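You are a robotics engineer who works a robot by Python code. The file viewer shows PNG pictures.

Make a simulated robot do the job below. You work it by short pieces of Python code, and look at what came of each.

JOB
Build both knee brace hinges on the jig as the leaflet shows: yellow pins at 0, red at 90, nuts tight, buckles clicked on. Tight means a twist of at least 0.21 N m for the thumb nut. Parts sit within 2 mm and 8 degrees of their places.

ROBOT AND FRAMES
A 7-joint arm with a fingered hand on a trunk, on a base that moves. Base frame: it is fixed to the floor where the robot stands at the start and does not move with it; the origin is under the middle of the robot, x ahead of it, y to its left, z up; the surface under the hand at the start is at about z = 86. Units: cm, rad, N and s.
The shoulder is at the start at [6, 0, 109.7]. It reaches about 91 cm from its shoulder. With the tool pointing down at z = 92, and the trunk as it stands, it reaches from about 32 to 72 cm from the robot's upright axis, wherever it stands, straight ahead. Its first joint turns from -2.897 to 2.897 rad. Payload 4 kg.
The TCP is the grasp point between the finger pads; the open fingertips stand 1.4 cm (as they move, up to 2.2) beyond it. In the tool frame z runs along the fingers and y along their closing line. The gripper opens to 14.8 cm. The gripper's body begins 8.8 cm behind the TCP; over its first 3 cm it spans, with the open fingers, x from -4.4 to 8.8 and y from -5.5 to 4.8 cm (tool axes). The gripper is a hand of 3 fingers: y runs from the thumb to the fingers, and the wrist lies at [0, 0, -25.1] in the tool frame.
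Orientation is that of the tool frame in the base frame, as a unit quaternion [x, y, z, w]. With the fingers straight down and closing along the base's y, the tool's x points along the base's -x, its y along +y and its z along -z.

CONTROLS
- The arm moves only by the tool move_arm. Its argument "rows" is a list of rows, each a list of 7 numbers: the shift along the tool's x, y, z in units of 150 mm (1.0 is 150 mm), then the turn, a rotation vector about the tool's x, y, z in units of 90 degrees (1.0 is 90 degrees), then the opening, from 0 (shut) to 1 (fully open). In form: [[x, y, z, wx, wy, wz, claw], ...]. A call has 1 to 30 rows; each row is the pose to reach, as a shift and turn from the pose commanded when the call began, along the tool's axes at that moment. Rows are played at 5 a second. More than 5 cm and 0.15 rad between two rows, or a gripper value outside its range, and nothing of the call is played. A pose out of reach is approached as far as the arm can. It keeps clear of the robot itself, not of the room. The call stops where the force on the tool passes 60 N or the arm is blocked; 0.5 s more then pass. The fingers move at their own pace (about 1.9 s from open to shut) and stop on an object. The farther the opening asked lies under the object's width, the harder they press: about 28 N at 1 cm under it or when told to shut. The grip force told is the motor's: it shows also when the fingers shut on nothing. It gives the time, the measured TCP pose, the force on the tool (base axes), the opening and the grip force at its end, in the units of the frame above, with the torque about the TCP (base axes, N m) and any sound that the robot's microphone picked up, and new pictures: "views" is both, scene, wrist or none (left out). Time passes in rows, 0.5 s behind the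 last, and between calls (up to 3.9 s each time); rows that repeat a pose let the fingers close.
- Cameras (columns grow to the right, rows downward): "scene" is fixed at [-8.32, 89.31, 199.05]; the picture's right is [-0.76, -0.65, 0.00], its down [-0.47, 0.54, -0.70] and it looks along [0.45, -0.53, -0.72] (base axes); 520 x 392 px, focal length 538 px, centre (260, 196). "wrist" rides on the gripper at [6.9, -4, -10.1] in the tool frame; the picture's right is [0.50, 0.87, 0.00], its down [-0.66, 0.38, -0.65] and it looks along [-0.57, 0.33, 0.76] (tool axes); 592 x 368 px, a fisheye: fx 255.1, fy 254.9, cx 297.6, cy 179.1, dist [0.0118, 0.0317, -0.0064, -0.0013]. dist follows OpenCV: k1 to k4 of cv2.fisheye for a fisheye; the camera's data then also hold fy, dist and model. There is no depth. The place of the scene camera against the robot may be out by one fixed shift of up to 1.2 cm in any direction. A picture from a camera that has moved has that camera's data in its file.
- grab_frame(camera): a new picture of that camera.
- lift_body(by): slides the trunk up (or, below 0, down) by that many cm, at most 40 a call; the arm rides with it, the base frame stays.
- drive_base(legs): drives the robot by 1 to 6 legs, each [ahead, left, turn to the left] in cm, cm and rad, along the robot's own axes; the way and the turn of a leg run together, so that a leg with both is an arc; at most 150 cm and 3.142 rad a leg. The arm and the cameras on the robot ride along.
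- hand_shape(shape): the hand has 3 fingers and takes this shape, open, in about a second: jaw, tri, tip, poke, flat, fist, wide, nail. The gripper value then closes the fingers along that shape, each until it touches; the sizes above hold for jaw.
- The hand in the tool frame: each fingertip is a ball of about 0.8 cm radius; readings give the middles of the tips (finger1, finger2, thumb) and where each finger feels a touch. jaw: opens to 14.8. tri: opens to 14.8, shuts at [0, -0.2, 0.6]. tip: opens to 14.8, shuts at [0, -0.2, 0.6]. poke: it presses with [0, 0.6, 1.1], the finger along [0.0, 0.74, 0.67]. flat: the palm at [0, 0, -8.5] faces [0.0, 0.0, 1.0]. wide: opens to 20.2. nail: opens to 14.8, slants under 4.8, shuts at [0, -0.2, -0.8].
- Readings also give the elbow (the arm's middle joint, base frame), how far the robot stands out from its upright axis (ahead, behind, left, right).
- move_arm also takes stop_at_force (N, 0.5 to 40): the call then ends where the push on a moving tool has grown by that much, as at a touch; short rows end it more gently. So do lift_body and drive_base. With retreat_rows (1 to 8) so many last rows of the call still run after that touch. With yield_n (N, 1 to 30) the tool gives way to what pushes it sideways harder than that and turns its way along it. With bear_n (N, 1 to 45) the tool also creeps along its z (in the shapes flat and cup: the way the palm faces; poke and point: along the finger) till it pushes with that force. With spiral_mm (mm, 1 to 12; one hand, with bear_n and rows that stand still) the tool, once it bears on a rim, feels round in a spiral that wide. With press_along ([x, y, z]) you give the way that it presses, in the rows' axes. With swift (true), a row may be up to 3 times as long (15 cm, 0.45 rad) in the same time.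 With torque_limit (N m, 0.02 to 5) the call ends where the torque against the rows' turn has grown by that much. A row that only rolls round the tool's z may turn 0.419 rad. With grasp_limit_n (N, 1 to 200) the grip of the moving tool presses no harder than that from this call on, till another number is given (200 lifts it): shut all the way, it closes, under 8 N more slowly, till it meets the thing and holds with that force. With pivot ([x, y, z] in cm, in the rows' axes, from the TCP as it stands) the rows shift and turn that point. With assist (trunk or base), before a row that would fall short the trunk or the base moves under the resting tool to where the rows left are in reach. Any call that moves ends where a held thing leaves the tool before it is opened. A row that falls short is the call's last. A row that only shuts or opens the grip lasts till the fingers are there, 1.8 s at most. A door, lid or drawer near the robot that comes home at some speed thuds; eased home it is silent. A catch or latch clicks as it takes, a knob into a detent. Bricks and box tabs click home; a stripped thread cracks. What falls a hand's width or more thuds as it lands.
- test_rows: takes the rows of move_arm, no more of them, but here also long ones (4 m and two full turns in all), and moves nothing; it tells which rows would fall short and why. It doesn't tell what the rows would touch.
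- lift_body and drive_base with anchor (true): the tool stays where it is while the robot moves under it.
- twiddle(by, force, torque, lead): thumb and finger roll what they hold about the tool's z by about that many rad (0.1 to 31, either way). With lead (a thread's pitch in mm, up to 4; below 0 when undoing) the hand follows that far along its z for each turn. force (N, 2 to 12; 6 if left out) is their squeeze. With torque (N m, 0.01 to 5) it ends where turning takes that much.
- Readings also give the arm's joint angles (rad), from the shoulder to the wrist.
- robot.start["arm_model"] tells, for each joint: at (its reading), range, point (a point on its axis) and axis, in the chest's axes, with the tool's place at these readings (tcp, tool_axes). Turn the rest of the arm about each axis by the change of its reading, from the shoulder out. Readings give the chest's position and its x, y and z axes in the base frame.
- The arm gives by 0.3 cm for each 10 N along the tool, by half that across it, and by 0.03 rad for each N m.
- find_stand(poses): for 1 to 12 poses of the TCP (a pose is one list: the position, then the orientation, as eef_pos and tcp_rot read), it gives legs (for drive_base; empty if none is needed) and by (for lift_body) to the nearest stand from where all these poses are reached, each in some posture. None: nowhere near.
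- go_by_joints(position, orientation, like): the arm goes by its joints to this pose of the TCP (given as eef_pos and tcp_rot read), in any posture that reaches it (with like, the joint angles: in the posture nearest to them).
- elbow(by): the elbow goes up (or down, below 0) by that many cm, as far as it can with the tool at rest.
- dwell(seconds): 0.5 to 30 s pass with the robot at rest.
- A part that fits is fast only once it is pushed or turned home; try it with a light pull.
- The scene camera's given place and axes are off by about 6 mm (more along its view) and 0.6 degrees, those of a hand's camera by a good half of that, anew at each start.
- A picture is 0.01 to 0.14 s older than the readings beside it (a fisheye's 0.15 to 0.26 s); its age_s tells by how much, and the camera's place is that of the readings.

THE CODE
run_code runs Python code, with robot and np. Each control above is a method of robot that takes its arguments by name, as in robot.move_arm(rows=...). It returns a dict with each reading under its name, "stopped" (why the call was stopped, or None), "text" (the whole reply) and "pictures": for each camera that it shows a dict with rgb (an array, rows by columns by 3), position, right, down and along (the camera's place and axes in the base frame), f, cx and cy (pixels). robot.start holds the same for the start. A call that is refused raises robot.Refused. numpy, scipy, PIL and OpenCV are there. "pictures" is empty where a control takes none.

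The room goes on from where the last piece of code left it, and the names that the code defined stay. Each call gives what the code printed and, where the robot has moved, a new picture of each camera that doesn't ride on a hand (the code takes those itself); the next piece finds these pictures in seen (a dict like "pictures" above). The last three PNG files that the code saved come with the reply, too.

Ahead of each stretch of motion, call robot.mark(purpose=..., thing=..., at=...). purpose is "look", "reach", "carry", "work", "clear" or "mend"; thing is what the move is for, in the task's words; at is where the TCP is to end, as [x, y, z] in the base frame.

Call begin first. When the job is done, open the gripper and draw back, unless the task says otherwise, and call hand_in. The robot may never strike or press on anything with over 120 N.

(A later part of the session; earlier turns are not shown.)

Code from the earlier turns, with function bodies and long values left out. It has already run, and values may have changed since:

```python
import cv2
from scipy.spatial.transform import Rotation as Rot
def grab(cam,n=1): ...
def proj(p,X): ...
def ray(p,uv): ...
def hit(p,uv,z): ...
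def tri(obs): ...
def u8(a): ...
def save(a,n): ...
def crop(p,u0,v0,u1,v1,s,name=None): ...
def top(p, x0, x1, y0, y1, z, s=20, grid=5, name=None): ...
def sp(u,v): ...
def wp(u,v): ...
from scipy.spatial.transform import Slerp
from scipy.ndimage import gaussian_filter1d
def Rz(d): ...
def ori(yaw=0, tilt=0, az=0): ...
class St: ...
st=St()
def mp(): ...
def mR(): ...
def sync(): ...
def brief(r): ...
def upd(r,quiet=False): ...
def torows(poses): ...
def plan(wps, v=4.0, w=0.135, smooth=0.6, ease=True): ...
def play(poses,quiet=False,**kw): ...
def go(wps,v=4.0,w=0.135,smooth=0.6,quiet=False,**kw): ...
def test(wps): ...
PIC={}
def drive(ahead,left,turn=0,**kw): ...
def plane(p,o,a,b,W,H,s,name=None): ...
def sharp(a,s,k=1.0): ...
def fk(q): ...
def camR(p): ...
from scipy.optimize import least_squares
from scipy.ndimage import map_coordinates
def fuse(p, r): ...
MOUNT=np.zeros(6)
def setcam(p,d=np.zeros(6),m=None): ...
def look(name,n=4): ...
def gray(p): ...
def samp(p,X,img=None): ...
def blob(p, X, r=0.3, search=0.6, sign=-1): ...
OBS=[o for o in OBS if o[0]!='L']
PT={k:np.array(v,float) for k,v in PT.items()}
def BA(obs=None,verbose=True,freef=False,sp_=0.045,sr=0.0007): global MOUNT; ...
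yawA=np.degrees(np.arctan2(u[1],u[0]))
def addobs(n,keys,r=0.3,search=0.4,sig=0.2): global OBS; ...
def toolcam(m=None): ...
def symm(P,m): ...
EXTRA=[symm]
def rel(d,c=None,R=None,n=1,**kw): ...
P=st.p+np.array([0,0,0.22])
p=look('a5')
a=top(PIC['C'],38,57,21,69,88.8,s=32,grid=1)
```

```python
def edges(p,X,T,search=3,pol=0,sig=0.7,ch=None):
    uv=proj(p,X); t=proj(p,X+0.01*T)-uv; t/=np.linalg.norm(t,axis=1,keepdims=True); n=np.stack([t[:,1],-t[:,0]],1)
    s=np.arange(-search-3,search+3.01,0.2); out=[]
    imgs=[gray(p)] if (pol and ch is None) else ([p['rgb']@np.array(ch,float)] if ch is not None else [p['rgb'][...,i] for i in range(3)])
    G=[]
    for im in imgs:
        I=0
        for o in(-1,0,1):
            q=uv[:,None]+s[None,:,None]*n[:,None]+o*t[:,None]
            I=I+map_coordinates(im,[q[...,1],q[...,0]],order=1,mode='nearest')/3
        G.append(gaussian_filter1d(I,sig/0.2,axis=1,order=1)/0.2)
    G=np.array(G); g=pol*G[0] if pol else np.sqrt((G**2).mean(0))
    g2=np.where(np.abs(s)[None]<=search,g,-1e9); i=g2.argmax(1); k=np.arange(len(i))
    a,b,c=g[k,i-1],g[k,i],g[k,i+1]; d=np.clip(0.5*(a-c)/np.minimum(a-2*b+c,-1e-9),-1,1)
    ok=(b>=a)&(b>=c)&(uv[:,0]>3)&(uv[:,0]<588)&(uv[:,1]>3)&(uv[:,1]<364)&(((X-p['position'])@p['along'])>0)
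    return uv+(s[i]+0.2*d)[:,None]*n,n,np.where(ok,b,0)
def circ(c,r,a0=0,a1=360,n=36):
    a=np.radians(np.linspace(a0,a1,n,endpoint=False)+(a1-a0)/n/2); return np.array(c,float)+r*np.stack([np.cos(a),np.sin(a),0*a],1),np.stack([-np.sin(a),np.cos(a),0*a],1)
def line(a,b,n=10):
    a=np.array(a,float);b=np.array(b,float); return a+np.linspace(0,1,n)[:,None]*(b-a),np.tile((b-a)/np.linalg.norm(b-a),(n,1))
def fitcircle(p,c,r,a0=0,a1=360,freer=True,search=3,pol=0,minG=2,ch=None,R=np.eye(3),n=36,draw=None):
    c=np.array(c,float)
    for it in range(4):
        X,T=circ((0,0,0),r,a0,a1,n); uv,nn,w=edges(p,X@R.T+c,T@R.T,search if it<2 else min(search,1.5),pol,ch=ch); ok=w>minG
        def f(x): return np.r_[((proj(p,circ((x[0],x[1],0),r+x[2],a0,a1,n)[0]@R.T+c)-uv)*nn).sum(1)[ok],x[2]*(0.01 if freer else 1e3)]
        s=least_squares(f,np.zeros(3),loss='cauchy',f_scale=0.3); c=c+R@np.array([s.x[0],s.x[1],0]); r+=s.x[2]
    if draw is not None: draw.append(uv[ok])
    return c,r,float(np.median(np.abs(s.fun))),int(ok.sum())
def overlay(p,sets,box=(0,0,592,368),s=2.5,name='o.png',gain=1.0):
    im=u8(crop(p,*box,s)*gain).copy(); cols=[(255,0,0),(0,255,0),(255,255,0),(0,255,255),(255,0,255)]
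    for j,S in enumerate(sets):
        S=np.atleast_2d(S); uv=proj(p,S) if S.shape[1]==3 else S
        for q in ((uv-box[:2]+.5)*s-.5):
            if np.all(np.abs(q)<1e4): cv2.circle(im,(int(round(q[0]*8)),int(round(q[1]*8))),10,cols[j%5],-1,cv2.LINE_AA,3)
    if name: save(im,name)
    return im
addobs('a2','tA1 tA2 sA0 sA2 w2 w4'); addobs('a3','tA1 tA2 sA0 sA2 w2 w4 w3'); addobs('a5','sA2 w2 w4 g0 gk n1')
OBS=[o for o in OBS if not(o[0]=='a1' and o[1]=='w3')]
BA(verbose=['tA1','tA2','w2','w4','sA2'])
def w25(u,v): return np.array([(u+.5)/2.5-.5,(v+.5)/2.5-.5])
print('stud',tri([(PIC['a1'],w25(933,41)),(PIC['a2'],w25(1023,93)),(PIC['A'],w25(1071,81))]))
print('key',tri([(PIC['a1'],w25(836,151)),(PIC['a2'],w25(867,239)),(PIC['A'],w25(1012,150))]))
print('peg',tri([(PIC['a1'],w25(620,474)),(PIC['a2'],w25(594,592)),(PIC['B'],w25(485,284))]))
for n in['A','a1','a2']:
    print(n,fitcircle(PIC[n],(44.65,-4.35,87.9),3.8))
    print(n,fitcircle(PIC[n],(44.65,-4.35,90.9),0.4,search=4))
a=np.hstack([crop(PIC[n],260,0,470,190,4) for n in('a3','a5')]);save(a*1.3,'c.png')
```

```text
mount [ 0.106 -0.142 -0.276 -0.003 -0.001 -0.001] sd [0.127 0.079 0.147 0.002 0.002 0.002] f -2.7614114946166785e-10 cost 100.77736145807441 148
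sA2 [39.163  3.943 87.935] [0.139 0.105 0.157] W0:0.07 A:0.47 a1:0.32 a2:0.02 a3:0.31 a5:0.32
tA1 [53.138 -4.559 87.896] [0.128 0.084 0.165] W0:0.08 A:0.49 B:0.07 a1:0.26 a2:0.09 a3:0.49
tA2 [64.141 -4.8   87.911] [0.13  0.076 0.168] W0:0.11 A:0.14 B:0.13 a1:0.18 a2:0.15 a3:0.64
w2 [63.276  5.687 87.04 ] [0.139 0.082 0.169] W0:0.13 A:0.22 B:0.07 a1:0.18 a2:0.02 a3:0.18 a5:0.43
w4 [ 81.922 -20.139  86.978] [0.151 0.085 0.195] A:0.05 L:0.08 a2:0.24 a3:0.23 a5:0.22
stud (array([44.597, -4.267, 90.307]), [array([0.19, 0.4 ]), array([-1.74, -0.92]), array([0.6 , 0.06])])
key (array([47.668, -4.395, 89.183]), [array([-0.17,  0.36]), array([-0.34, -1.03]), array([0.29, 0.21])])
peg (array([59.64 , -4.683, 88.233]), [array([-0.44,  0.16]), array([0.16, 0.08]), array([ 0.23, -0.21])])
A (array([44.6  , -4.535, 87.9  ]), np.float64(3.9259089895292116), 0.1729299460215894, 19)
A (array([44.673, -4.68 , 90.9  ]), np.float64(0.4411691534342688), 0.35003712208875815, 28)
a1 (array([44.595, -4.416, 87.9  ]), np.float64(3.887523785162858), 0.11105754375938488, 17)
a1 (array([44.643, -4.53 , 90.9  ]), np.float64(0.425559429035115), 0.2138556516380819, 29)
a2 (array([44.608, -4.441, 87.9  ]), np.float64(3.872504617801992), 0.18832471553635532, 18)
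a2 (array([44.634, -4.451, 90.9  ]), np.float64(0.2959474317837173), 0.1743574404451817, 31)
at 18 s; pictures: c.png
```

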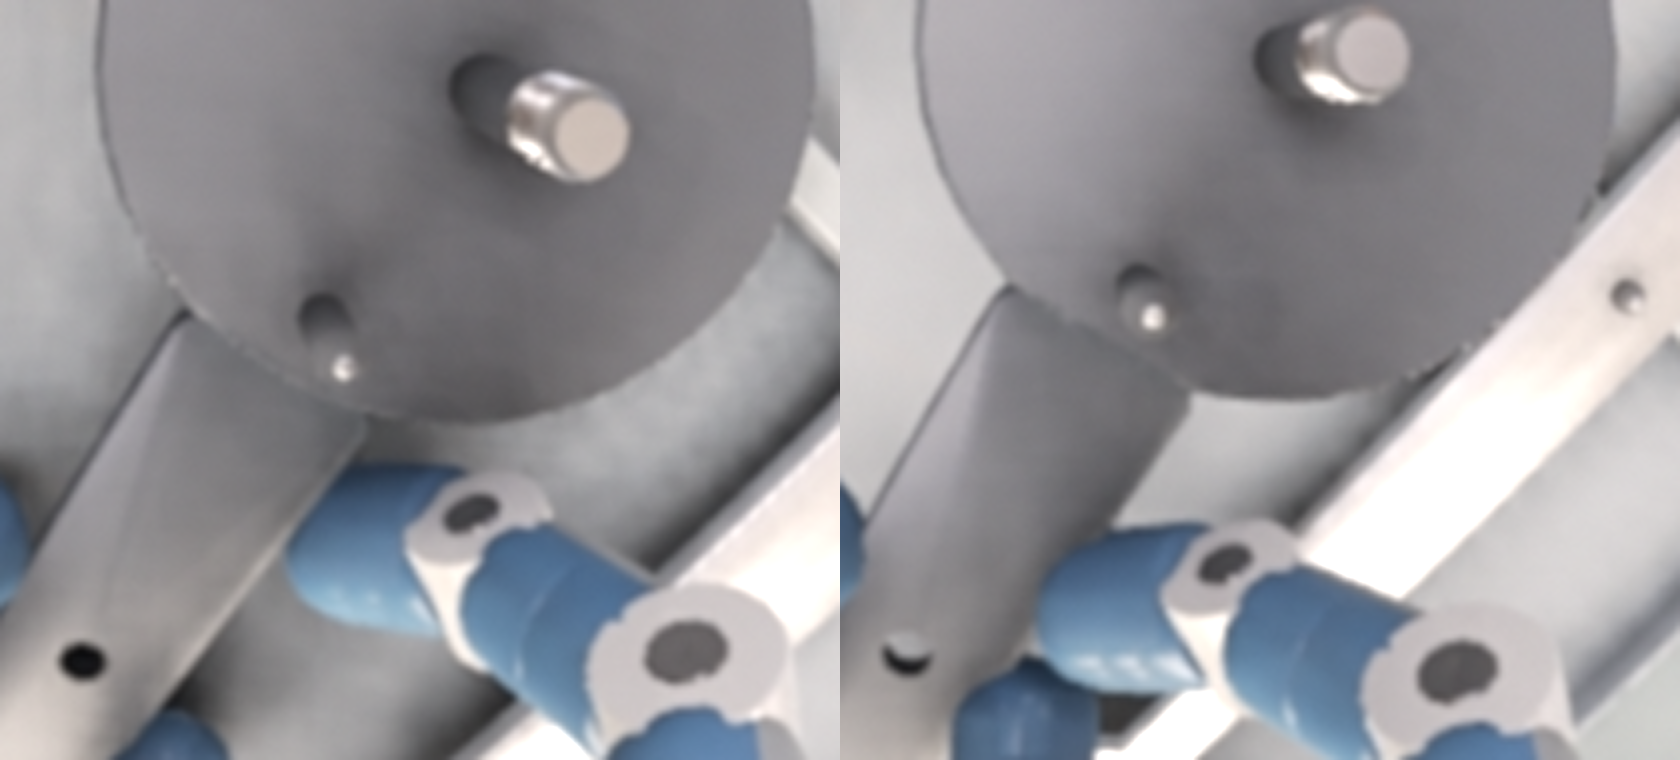

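```python
OBS=[o for o in OBS if not(o[0]=='a3' and o[1].startswith('tA'))]
BA(verbose=['tA1','tA2'])
def onaxis(p,uv,xy):
    d=ray(p,uv); t=((np.array(xy[:2])-p['position'][:2])@d[:2])/(d[:2]@d[:2]); return p['position']+t*d
u=PT['tA2']-PT['tA1'];u[2]=0;u/=np.linalg.norm(u); S=PT['tA1']-8.5*u; print(S)
for n,uv in [('a1',(933,41)),('a2',(1023,93)),('A',(1071,81))]: print(onaxis(PIC[n],w25(*uv),S))
for n,uv in [('a1',(836,151)),('a2',(867,239)),('A',(1012,150))]: print(onaxis(PIC[n],w25(*uv),S+3*u))
def fitpose(p,t,R,E,pts=(),searches=(4,3,1.5,1.5),minG=2.0,prior=None,dof=None,name='o.png',box=(120,0,520,300),s=3.6,gain=1.2):
    # E: list of (X,T,pol,sigma[,ch]); pts: list of (X,uv,sigma); prior: f(t,R)->residuals
    t=np.array(t,float);R=np.array(R); dof=np.ones(6) if dof is None else np.array(dof,float)
    for se in searches:
        D=[]
        for e in E:
            X,T,pol,sg=e[:4]; uv,nn,w=edges(p,X@R.T+t,T@R.T,se,pol,ch=e[4] if len(e)>4 else None); ok=w>minG; D.append((X[ok],uv[ok],nn[ok],sg))
        def f(x):
            x=x*dof; R2=Rot.from_rotvec(x[3:]).as_matrix()@R;t2=t+x[:3]
            o=[((proj(p,X@R2.T+t2)-uv)*nn).sum(1)/sg for X,uv,nn,sg in D]+[(proj(p,R2@np.array(X)+t2)-uv)/sg for X,uv,sg in pts]+[x*1e-2]
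            if prior: o.append(np.atleast_1d(prior(t2,R2)))
            return np.concatenate(o)
        so=least_squares(f,np.zeros(6),loss='cauchy',f_scale=1.5); x=so.x*dof; R=Rot.from_rotvec(x[3:]).as_matrix()@R;t=t+x[:3]
    J=so.jac[:,dof>0]; sd=np.sqrt(np.diag(np.linalg.inv(J.T@J)))
    if name: overlay(p,[np.vstack([e[0]@R.T+t for e in E]+[R@np.array(q[0])+t for q in pts]),np.vstack([d[1] for d in D]+[q[1] for q in pts])],box,s,name,gain)
    print('fit t',t,'ypr',Rot.from_matrix(R).as_euler('ZYX',degrees=True),'med',round(float(np.median(np.abs(so.fun))),2),'sd',sd)
    return t,R
def thighE(xs=((4.2,6),(11,20))):
    E=[circ((0,0,0),3.87,25,335,50)+(0,0.5),circ((8.5,0,0),0.27,0,360,10)+(0,0.3),circ((19.5,0,0),0.27,0,360,8)+(0,0.3),circ((0,0,2.8),0.33,0,360,12)+(0,0.4)]
    for a,b in xs:
        E+=[line((a,1.25,0),(b,1.25,0),int(b-a+3))+(0,0.5),line((a,-1.25,-0.35),(b,-1.25,-0.35),int(b-a+3))+(0,0.5)]
    return E
yA=np.degrees(np.arctan2(u[1],u[0]))
t,R=fitpose(PIC['a2'],S,Rz(yA),thighE(),name='o1.png')
p=PIC['a5']
pts=[((0,0,2.8),w25(981,33),0.5),((3,0,1.35),w25(845,196),0.7),((8.5,0,0),w25(692,408),0.4),((19.5,0,0),w25(539,667),0.3)]
t,R=fitpose(p,S+[0,0,5],Rz(yA),[],pts,searches=(1,),name=None)
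t,R=fitpose(p,t,R,thighE(),pts)
```

```text
mount [ 0.116 -0.15  -0.275 -0.003 -0.001 -0.002] sd [0.127 0.079 0.147 0.002 0.002 0.002] f -2.2858239333390886e-10 cost 88.00244194200422 144
tA1 [53.132 -4.551 87.913] [0.128 0.084 0.165] W0:0.05 A:0.35 B:0.08 a1:0.14 a2:0.21
tA2 [64.128 -4.783 87.924] [0.13  0.076 0.168] W0:0.11 A:0.09 B:0.12 a1:0.06 a2:0.02
[44.634 -4.372 87.913]
[44.609 -4.378 90.638]
[44.618 -4.375 90.7  ]
[44.619 -4.374 90.424]
[47.623 -4.429 89.31 ]
[47.638 -4.438 89.397]
[47.652 -4.437 89.207]
fit t [44.637 -4.415 87.937] ypr [-0.81   0.104 -0.922] med 0.86 sd [0.007 0.01  0.019 0.004 0.001 0.001]
fit t [44.396 -4.695 92.153] ypr [-1.099 -5.121  5.184] med 0.01 sd [0.017 0.041 0.076 0.016 0.005 0.002]
fit t [44.402 -4.73  92.245] ypr [-0.984 -4.897  4.874] med 0.84 sd [0.006 0.01  0.02  0.003 0.001 0.001]
at 18 s; pictures: o1.png, o.png
```

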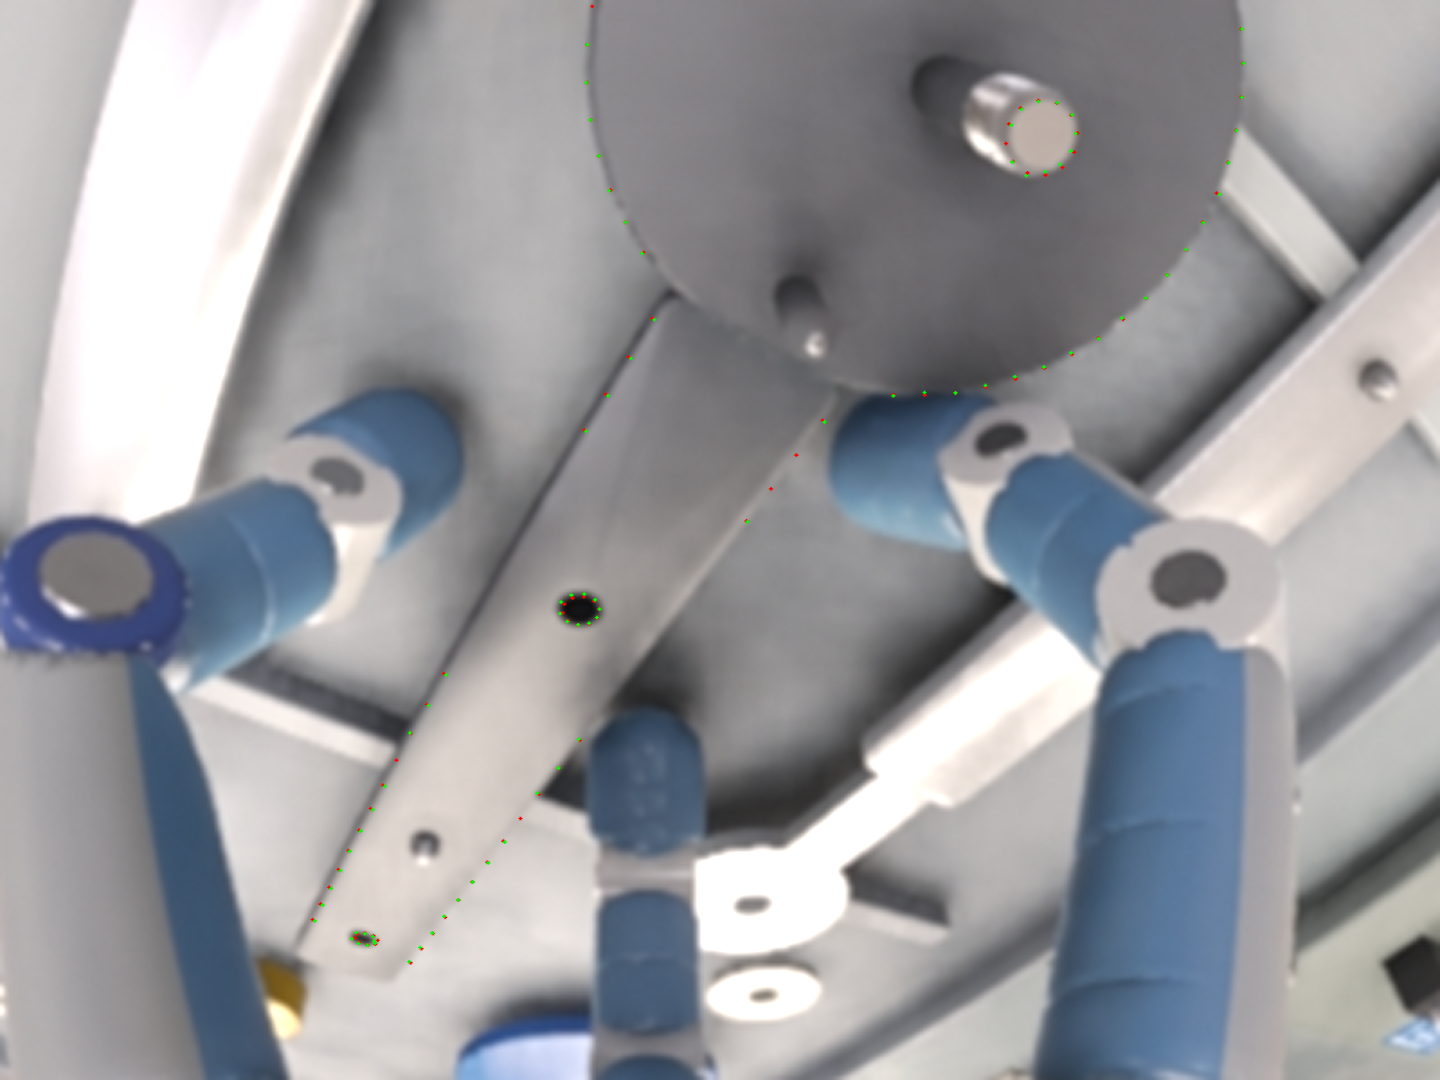

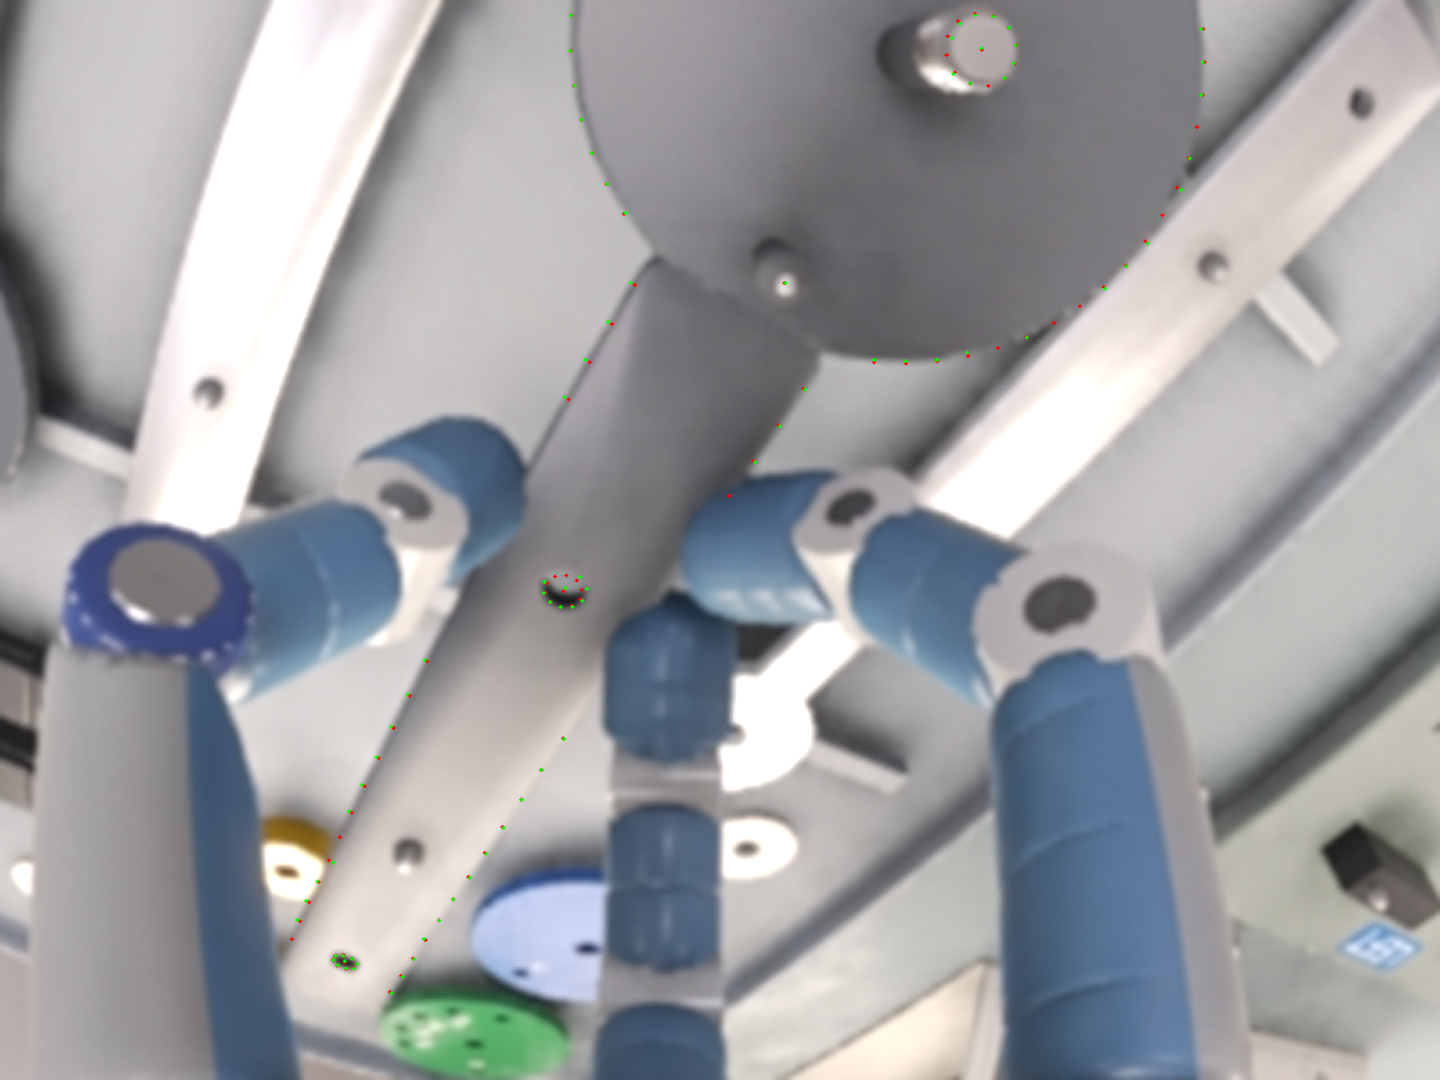

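```python
held_t=p['R'].T@(t-p['P']); held_R=p['R'].T@R
JG={'L1':(53.8,53.5,88.6),'L2':(54.05,64.5,88.6),'R1':(41.9,53.8,88.6),'R2':(42.15,64.8,88.6),'L3':(53.3,25.5,89.3),'R3':(41.3,25.7,89.3)}
def preview(p,cands,pts,name='o.png'):
    im=u8(crop(p,0,0,592,368,2.5)).copy(); cols=[(255,0,0),(0,160,0),(255,160,0),(0,200,255),(255,0,255),(0,0,255)]
    for j,(P,R) in enumerate(cands):
        q=dict(p);q['P0']=np.array(P,float);q['R0']=R;setcam(q)
        for k,X in pts.items():
            uv=tuple(((proj(q,X)+.5)*2.5).round().astype(int).tolist()); cv2.circle(im,uv,5,cols[j],2); cv2.putText(im,k,(uv[0]+6,uv[1]),0,0.5,cols[j],2)
    save(im,name)
preview(p,[((55,42,94),ori(90)),((57,46,94),ori(90)),((55,44,94),ori(70)),((54,48,95),ori(55)),((50,46,94),ori(90))],JG)
```

```text
at 18 s; pictures: o.png
```

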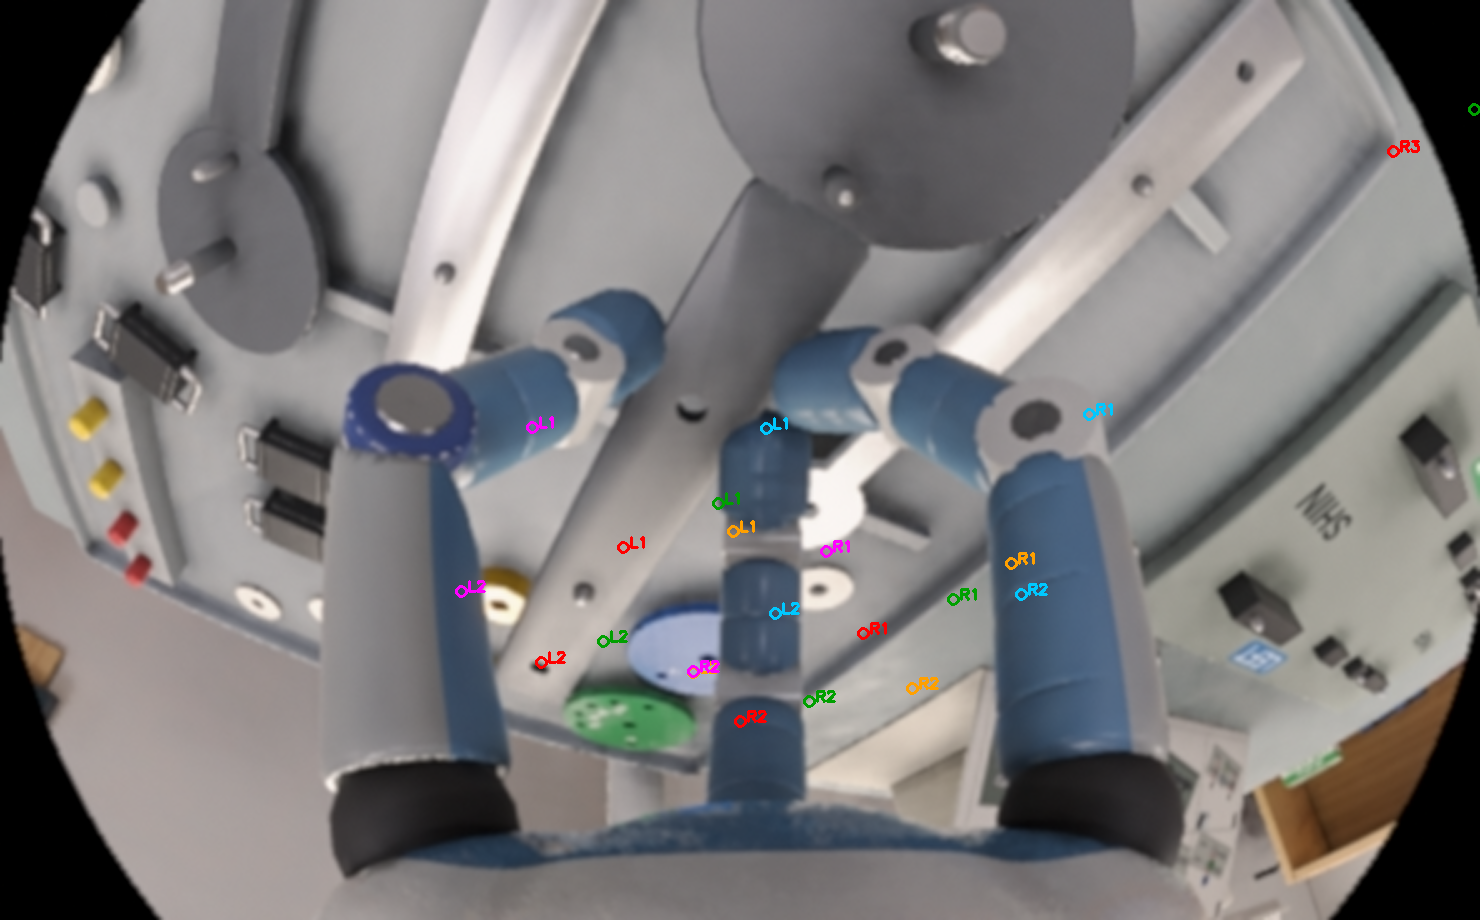

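```python
robot.mark(purpose='carry',thing='thigh bar to the LEFT row of the jig',at=[56.3,45,94])
go([((54.5,19,94.8),ori(42),None)],v=3.0)
p=look('a6'); a=crop(p,0,0,592,368,2.5,'w1.png')
go([((56.3,45,94),ori(88),None)],v=3.0)
p=look('a7'); a=crop(p,0,0,592,368,2.5,'w2.png')
```

```text
clock: 20.9 | eef_pos: [54.41, 19.05, 94.79] | tcp_rot: [-0.358, 0.934, 0.0, 0.001] | wrist_force: [0.4, 1.5, -1.4] | wrist_torque: [0.01, -0.01, -0.01] | grip_width: 2.93 | gripper_force: 15.2 | fingertips: [[1.22, 0.71, 0.32], [-0.71, 0.78, 0.27], [-0.01, -2.78, 0.56]] | touch: [[1.19, 0.18, 0.38], [-0.63, 0.29, 0.25], [0.05, -2.42, 0.54]] | joint angles: [0.19, 0.567, 0.342, 1.682, -0.225, 0.927, -2.066] | joints allow a turn about the tool's z of: [5.934, -1.571] | robot x, y, heading: [0.02, 16.03, 0.001]
clock: 23.5 | eef_pos: [56.2, 45.15, 94.04] | tcp_rot: [-0.694, 0.72, 0.002, 0.001] | wrist_force: [0.2, -0.1, -1.9] | wrist_torque: [0.01, 0.02, 0.0] | grip_width: 2.93 | gripper_force: 15.1 | fingertips: [[1.22, 0.71, 0.32], [-0.71, 0.78, 0.27], [-0.01, -2.78, 0.56]] | touch: [[1.28, 0.26, 0.55], [-0.75, 0.29, 0.37], [0.0, -2.3, 0.57]] | joint angles: [-0.241, 0.885, 0.525, 1.192, -0.431, 1.168, -2.337] | joints allow a turn about the tool's z of: [5.934, -0.873] | robot x, y, heading: [0.02, 16.03, 0.001]
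at 24 s; pictures: scene, w1.png, w2.png
```

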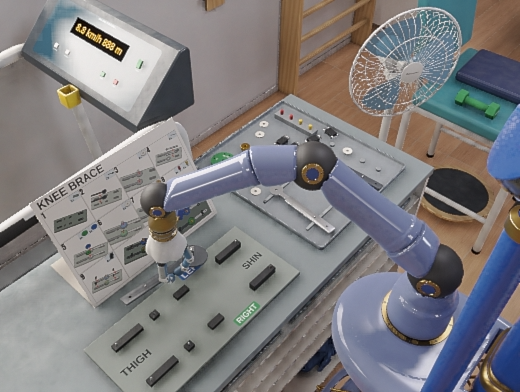

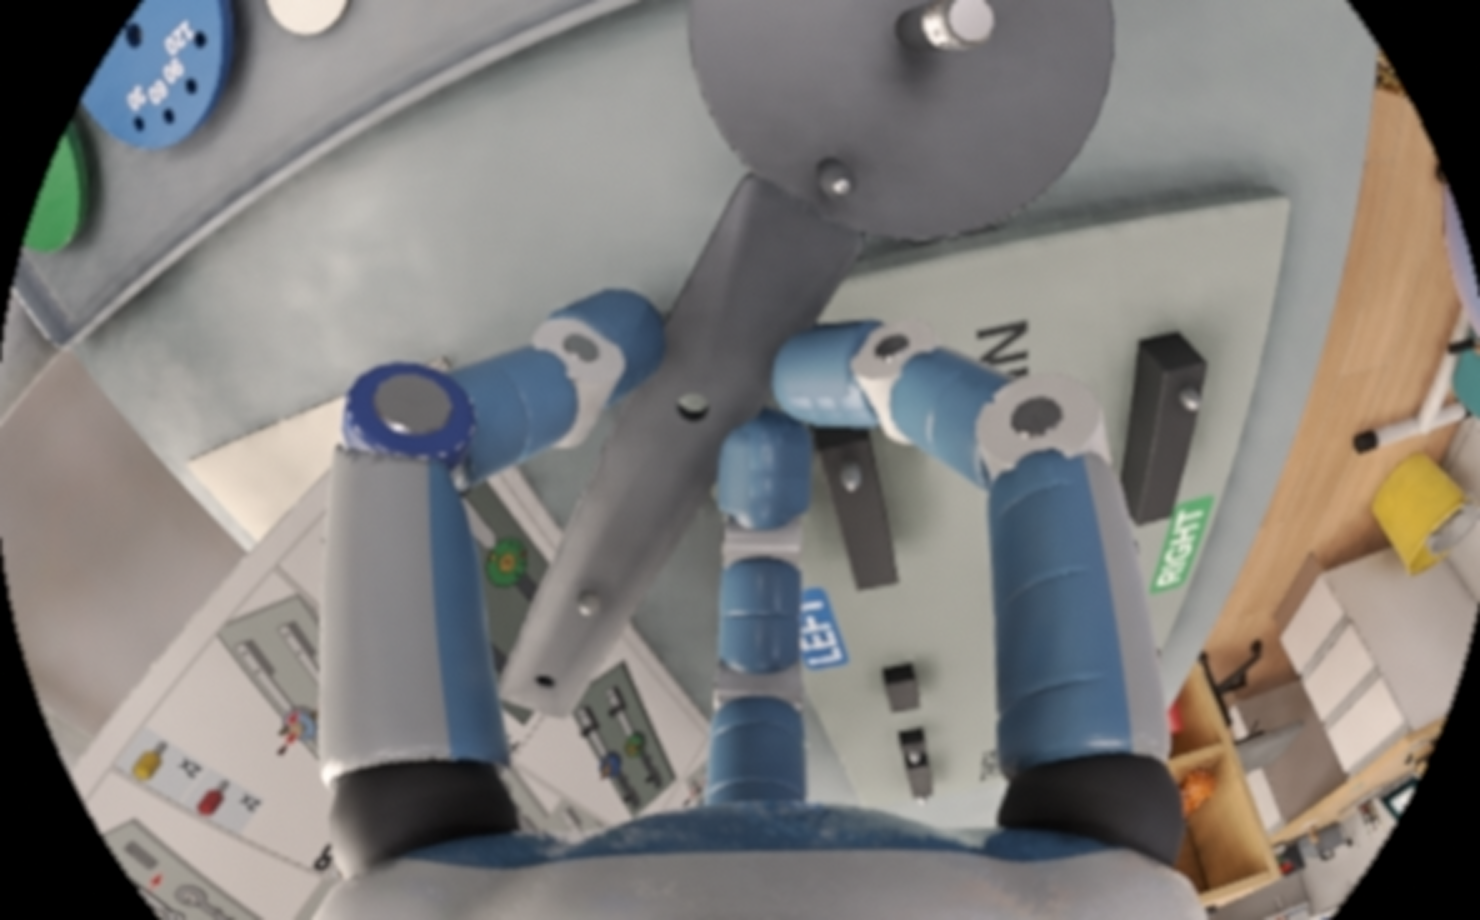

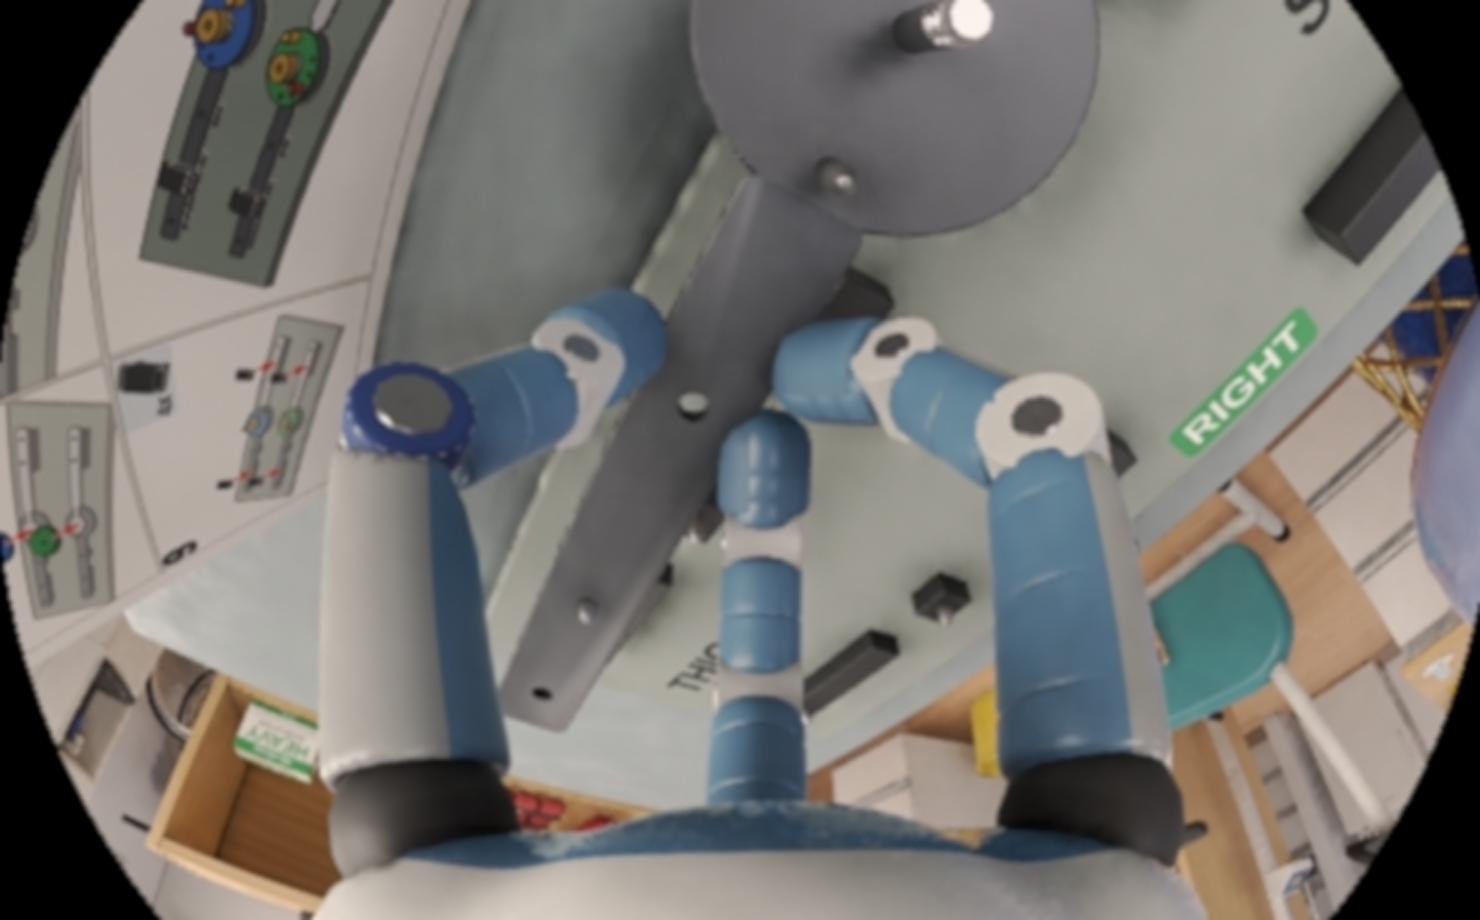

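```python
# jig frame: origin between the two pivots, at the top of the thigh blocks; x across, y toward THIGH
JP=dict(x=47.65,y=45.2,z=88.6,yaw=-1.2,half=6.0,w=0.9,d0=-2.0,d1=2.0,p0=7.6,p1=9.4,l0=12.5,l1=20.5,s0=-20.5,s1=-12.5,hs=0.7,h=1.5)
def jw(J,X): return np.array([J['x'],J['y'],J['z']])+np.asarray(X,float)@Rz(J['yaw']).T
def boxes(J):
    B=[]
    for s in(1,-1):
        for a,b,h in(('d0','d1',0),('p0','p1',0),('l0','l1',0),('s0','s1',J['hs'])):
            B.append((np.array([s*J['half']-J['w'],J[a],-J['h']]),np.array([s*J['half']+J['w'],J[b],h])))
    return B
def jig_edges(p,J,search=2.5,rows=range(8)):
    c=Rz(J['yaw']).T@(p['position']-jw(J,[0,0,0])); out=[]
    for bi,(lo,hi) in enumerate(boxes(J)):
        if bi not in rows: continue
        for ax in range(3):
            o=[i for i in range(3) if i!=ax]
            for s0 in(0,1):
                for s1 in(0,1):
                    f0=(c[o[0]]>hi[o[0]]) if s0 else (c[o[0]]<lo[o[0]]); f1=(c[o[1]]>hi[o[1]]) if s1 else (c[o[1]]<lo[o[1]])
                    if f0==f1: continue
                    n=max(3,int((hi[ax]-lo[ax])*1.5)); fr=np.zeros((n,3)); fr[:,o[0]]=s0;fr[:,o[1]]=s1;fr[:,ax]=np.linspace(0,1,n+2)[1:-1]
                    X=jw(J,lo+fr*(hi-lo)); T=np.tile(Rz(J['yaw'])[:,ax],(n,1))
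                    uv,nn,w=edges(p,X,T,search); cen=proj(p,jw(J,(lo+hi)/2)); sg=np.sign(((uv-cen)*nn).sum(1))[:,None]
                    def col(q): return np.stack([map_coordinates(p['rgb'][...,i],[q[:,1],q[:,0]],order=1,mode='nearest') for i in range(3)],1)
                    ci=col(uv-2*sg*nn);co=col(uv+2*sg*nn)
                    ok=(w>5)&(co.mean(1)-ci.mean(1)>25)&(ci.mean(1)<105)&(ci[:,2]-ci[:,0]<9)&(co[:,1]>=co[:,2]+2)&(co[:,1]>co[:,0]-4)&(co.mean(1)>85)&(np.hypot(uv[:,0]-297.6,uv[:,1]-179)<288)
                    bottom=(ax!=2 and s1==0)
                    for i in np.where(ok)[0]: out.append((bi,fr[i],uv[i],nn[i]*sg[i],0.8 if bottom else 0.35))
    return out
JE={}
JK=list(JP)
def jig_res(p,J,E,bias=0):
    B=boxes(J); lo=np.array([B[e[0]][0] for e in E]);hi=np.array([B[e[0]][1] for e in E]); fr=np.array([e[1] for e in E])
    return (((proj(p,jw(J,lo+fr*(hi-lo)))-np.array([e[2] for e in E]))*np.array([e[3] for e in E])).sum(1)+bias)/np.array([e[4] for e in E])
def BA2(jn,search=2.5,verbose=(),refresh=True):
    global MOUNT
    if refresh:
        for n in jn: JE[n]=jig_edges(PIC[n],JP,search)
    jn=[n for n in JE if len(JE[n])>0]
    names=sorted({o[0] for o in OBS}|set(jn)); keys=sorted({o[1] for o in OBS}); by={n:[o for o in OBS if o[0]==n] for n in names}
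    nJ=len(JK); J0=np.array([JP[k] for k in JK]); o1=7+nJ; o2=o1+6*len(names)
    def un(x):
        for i,n in enumerate(names): setcam(PIC[n],x[o1+6*i:][:6],x[:6])
        return x[:6],dict(zip(JK,x[7:o1])),{k:x[o2+3*i:][:3] for i,k in enumerate(keys)}
    def res(x):
        m,J,P=un(x); out=[m[:3]/0.2,m[3:]/0.004,[x[6]/0.3],(x[7:o1]-J0)/1.0,(x[o1:o2].reshape(-1,6)/([0.05]*3+[0.0008]*3)).ravel()]
        for n in names:
            if by[n]: out.append(((proj(PIC[n],np.array([P[o[1]] for o in by[n]]))-np.array([o[2] for o in by[n]]))/np.array([[o[3]*1.3 if len(o)>3 else 0.26] for o in by[n]])).ravel())
            if n in jn: out.append(jig_res(PIC[n],J,JE[n],x[6])/1.3)
        for k in keys: out.append((P[k]-PT[k])/3)
        for f in EXTRA: out.append(np.atleast_1d(f(P,m)))
        return np.concatenate(out)
    x0=np.concatenate([MOUNT,[0],J0,np.zeros(6*len(names))]+[PT[k] for k in keys])
    s=least_squares(res,x0,loss='soft_l1',f_scale=1.5,x_scale='jac',max_nfev=25); m,J,P=un(s.x); MOUNT=m.copy(); JP.update(J)
    for k in keys: PT[k]=P[k].copy()
    sd=np.sqrt(np.diag(np.linalg.inv(s.jac.T@s.jac)))
    print('mount',m[:3],m[3:]*1000,'sd',sd[:3],'bias',round(s.x[6],2),'cost',round(s.cost),len(s.fun)-len(s.x)); print({k:round(float(v),2) for k,v in JP.items()},sd[7:11])
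    print({n:(len(JE[n]),round(float(np.median(np.abs(jig_res(PIC[n],JP,JE[n],s.x[6])))),2)) for n in jn})
    for k in verbose: print(k,PT[k])
    return {n:s.x[o1+6*i:][:6] for i,n in enumerate(names)}
def jigov(n,name=None,box=(0,0,592,368),s=2.5):
    B=boxes(JP); S=[]
    for lo,hi in B:
        for fr in np.ndindex(2,2,2): S.append(jw(JP,lo+np.array(fr)*(hi-lo)))
    return overlay(PIC[n],[np.array(S)]+([np.array([e[2] for e in JE[n]])] if JE.get(n) else []),box,s,name,1.3)
addobs('a6','b0',0.35)
d=BA2(['C','a6','a7','B','a1','a2','a5','A'],4); d=BA2(['C','a6','a7','B','a1','a2','a5','A'],2.5); d=BA2(['C','a6','a7','B','a1','a2','a5','A'],1.5,verbose=['tA1','w2','b0'])
for k,v in d.items(): print(k,v[:3],v[3:]*1000)
jigov('C','o1.png');jigov('a6','o2.png',(292,60,592,340),4);_=jigov('a7','o3.png',(220,20,592,300),4)
```

```text
mount [ 0.069 -0.153 -0.238] [-4.432  0.657 -0.861] sd [0.042 0.036 0.137] bias 0.08 cost 416 844
{'x': 47.56, 'y': 45.37, 'z': 88.91, 'yaw': -1.47, 'half': 6.0, 'w': 0.84, 'd0': -1.91, 'd1': 1.98, 'p0': 7.58, 'p1': 9.4, 'l0': 12.52, 'l1': 20.53, 's0': -20.42, 's1': -12.51, 'hs': 0.93, 'h': 1.04} [0.043 0.337 0.153 0.057]
{'C': (146, 0.32), 'a6': (78, 0.54), 'a7': (43, 0.49), 'B': (90, 0.53), 'a1': (93, 0.54), 'a2': (67, 1.15), 'a5': (88, 0.95), 'A': (93, 0.53)}
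mount [ 0.069 -0.127 -0.193] [-3.055  1.285 -0.614] sd [0.039 0.033 0.132] bias -0.03 cost 205 1007
{'x': 47.54, 'y': 45.34, 'z': 88.86, 'yaw': -1.43, 'half': 5.99, 'w': 0.86, 'd0': -1.96, 'd1': 1.98, 'p0': 7.56, 'p1': 9.45, 'l0': 12.54, 'l1': 20.49, 's0': -20.43, 's1': -12.5, 'hs': 0.95, 'h': 1.05} [0.041 0.336 0.144 0.056]
{'C': (151, 0.22), 'a6': (122, 0.4), 'a7': (80, 0.22), 'B': (114, 0.36), 'a1': (102, 0.37), 'a2': (76, 0.47), 'a5': (110, 0.46), 'A': (106, 0.35)}
mount [ 0.074 -0.121 -0.174] [-2.526  1.048 -0.532] sd [0.039 0.032 0.13 ] bias -0.08 cost 142 981
{'x': 47.54, 'y': 45.34, 'z': 88.84, 'yaw': -1.42, 'half': 5.99, 'w': 0.87, 'd0': -1.96, 'd1': 1.97, 'p0': 7.56, 'p1': 9.46, 'l0': 12.56, 'l1': 20.47, 's0': -20.43, 's1': -12.49, 'hs': 0.94, 'h': 1.07} [0.041 0.336 0.143 0.057]
{'C': (150, 0.23), 'a6': (120, 0.41), 'a7': (78, 0.17), 'B': (113, 0.3), 'a1': (99, 0.33), 'a2': (68, 0.28), 'a5': (103, 0.4), 'A': (104, 0.3)}
tA1 [53.153 -4.533 87.778]
w2 [63.321  5.708 86.871]
b0 [69.468  3.482 87.803]
A [ 0.011 -0.011 -0.005] [ 0.148  0.911 -1.327]
B [0.    0.074 0.017] [-0.732 -0.395  0.407]
C [ 0.003 -0.051  0.015] [0.309 0.087 0.732]
L [-0.008  0.021 -0.031] [0.107 0.006 0.063]
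W0 [-0.007  0.053  0.024] [ 0.473 -0.096  0.353]
a1 [ 0.091 -0.027  0.065] [ 1.259  1.014 -1.606]
a2 [-0.025 -0.021 -0.033] [ 0.127 -0.323 -0.538]
a3 [-0.008  0.013  0.013] [ 0.121  0.056 -0.2  ]
a5 [-0.027 -0.044 -0.222] [-2.307 -1.351  0.33 ]
a6 [-0.     0.004  0.005] [-0.575  0.059  1.223]
a7 [0.002 0.004 0.013] [0.401 0.226 0.047]
at 24 s; pictures: o1.png, o2.png, o3.png
```

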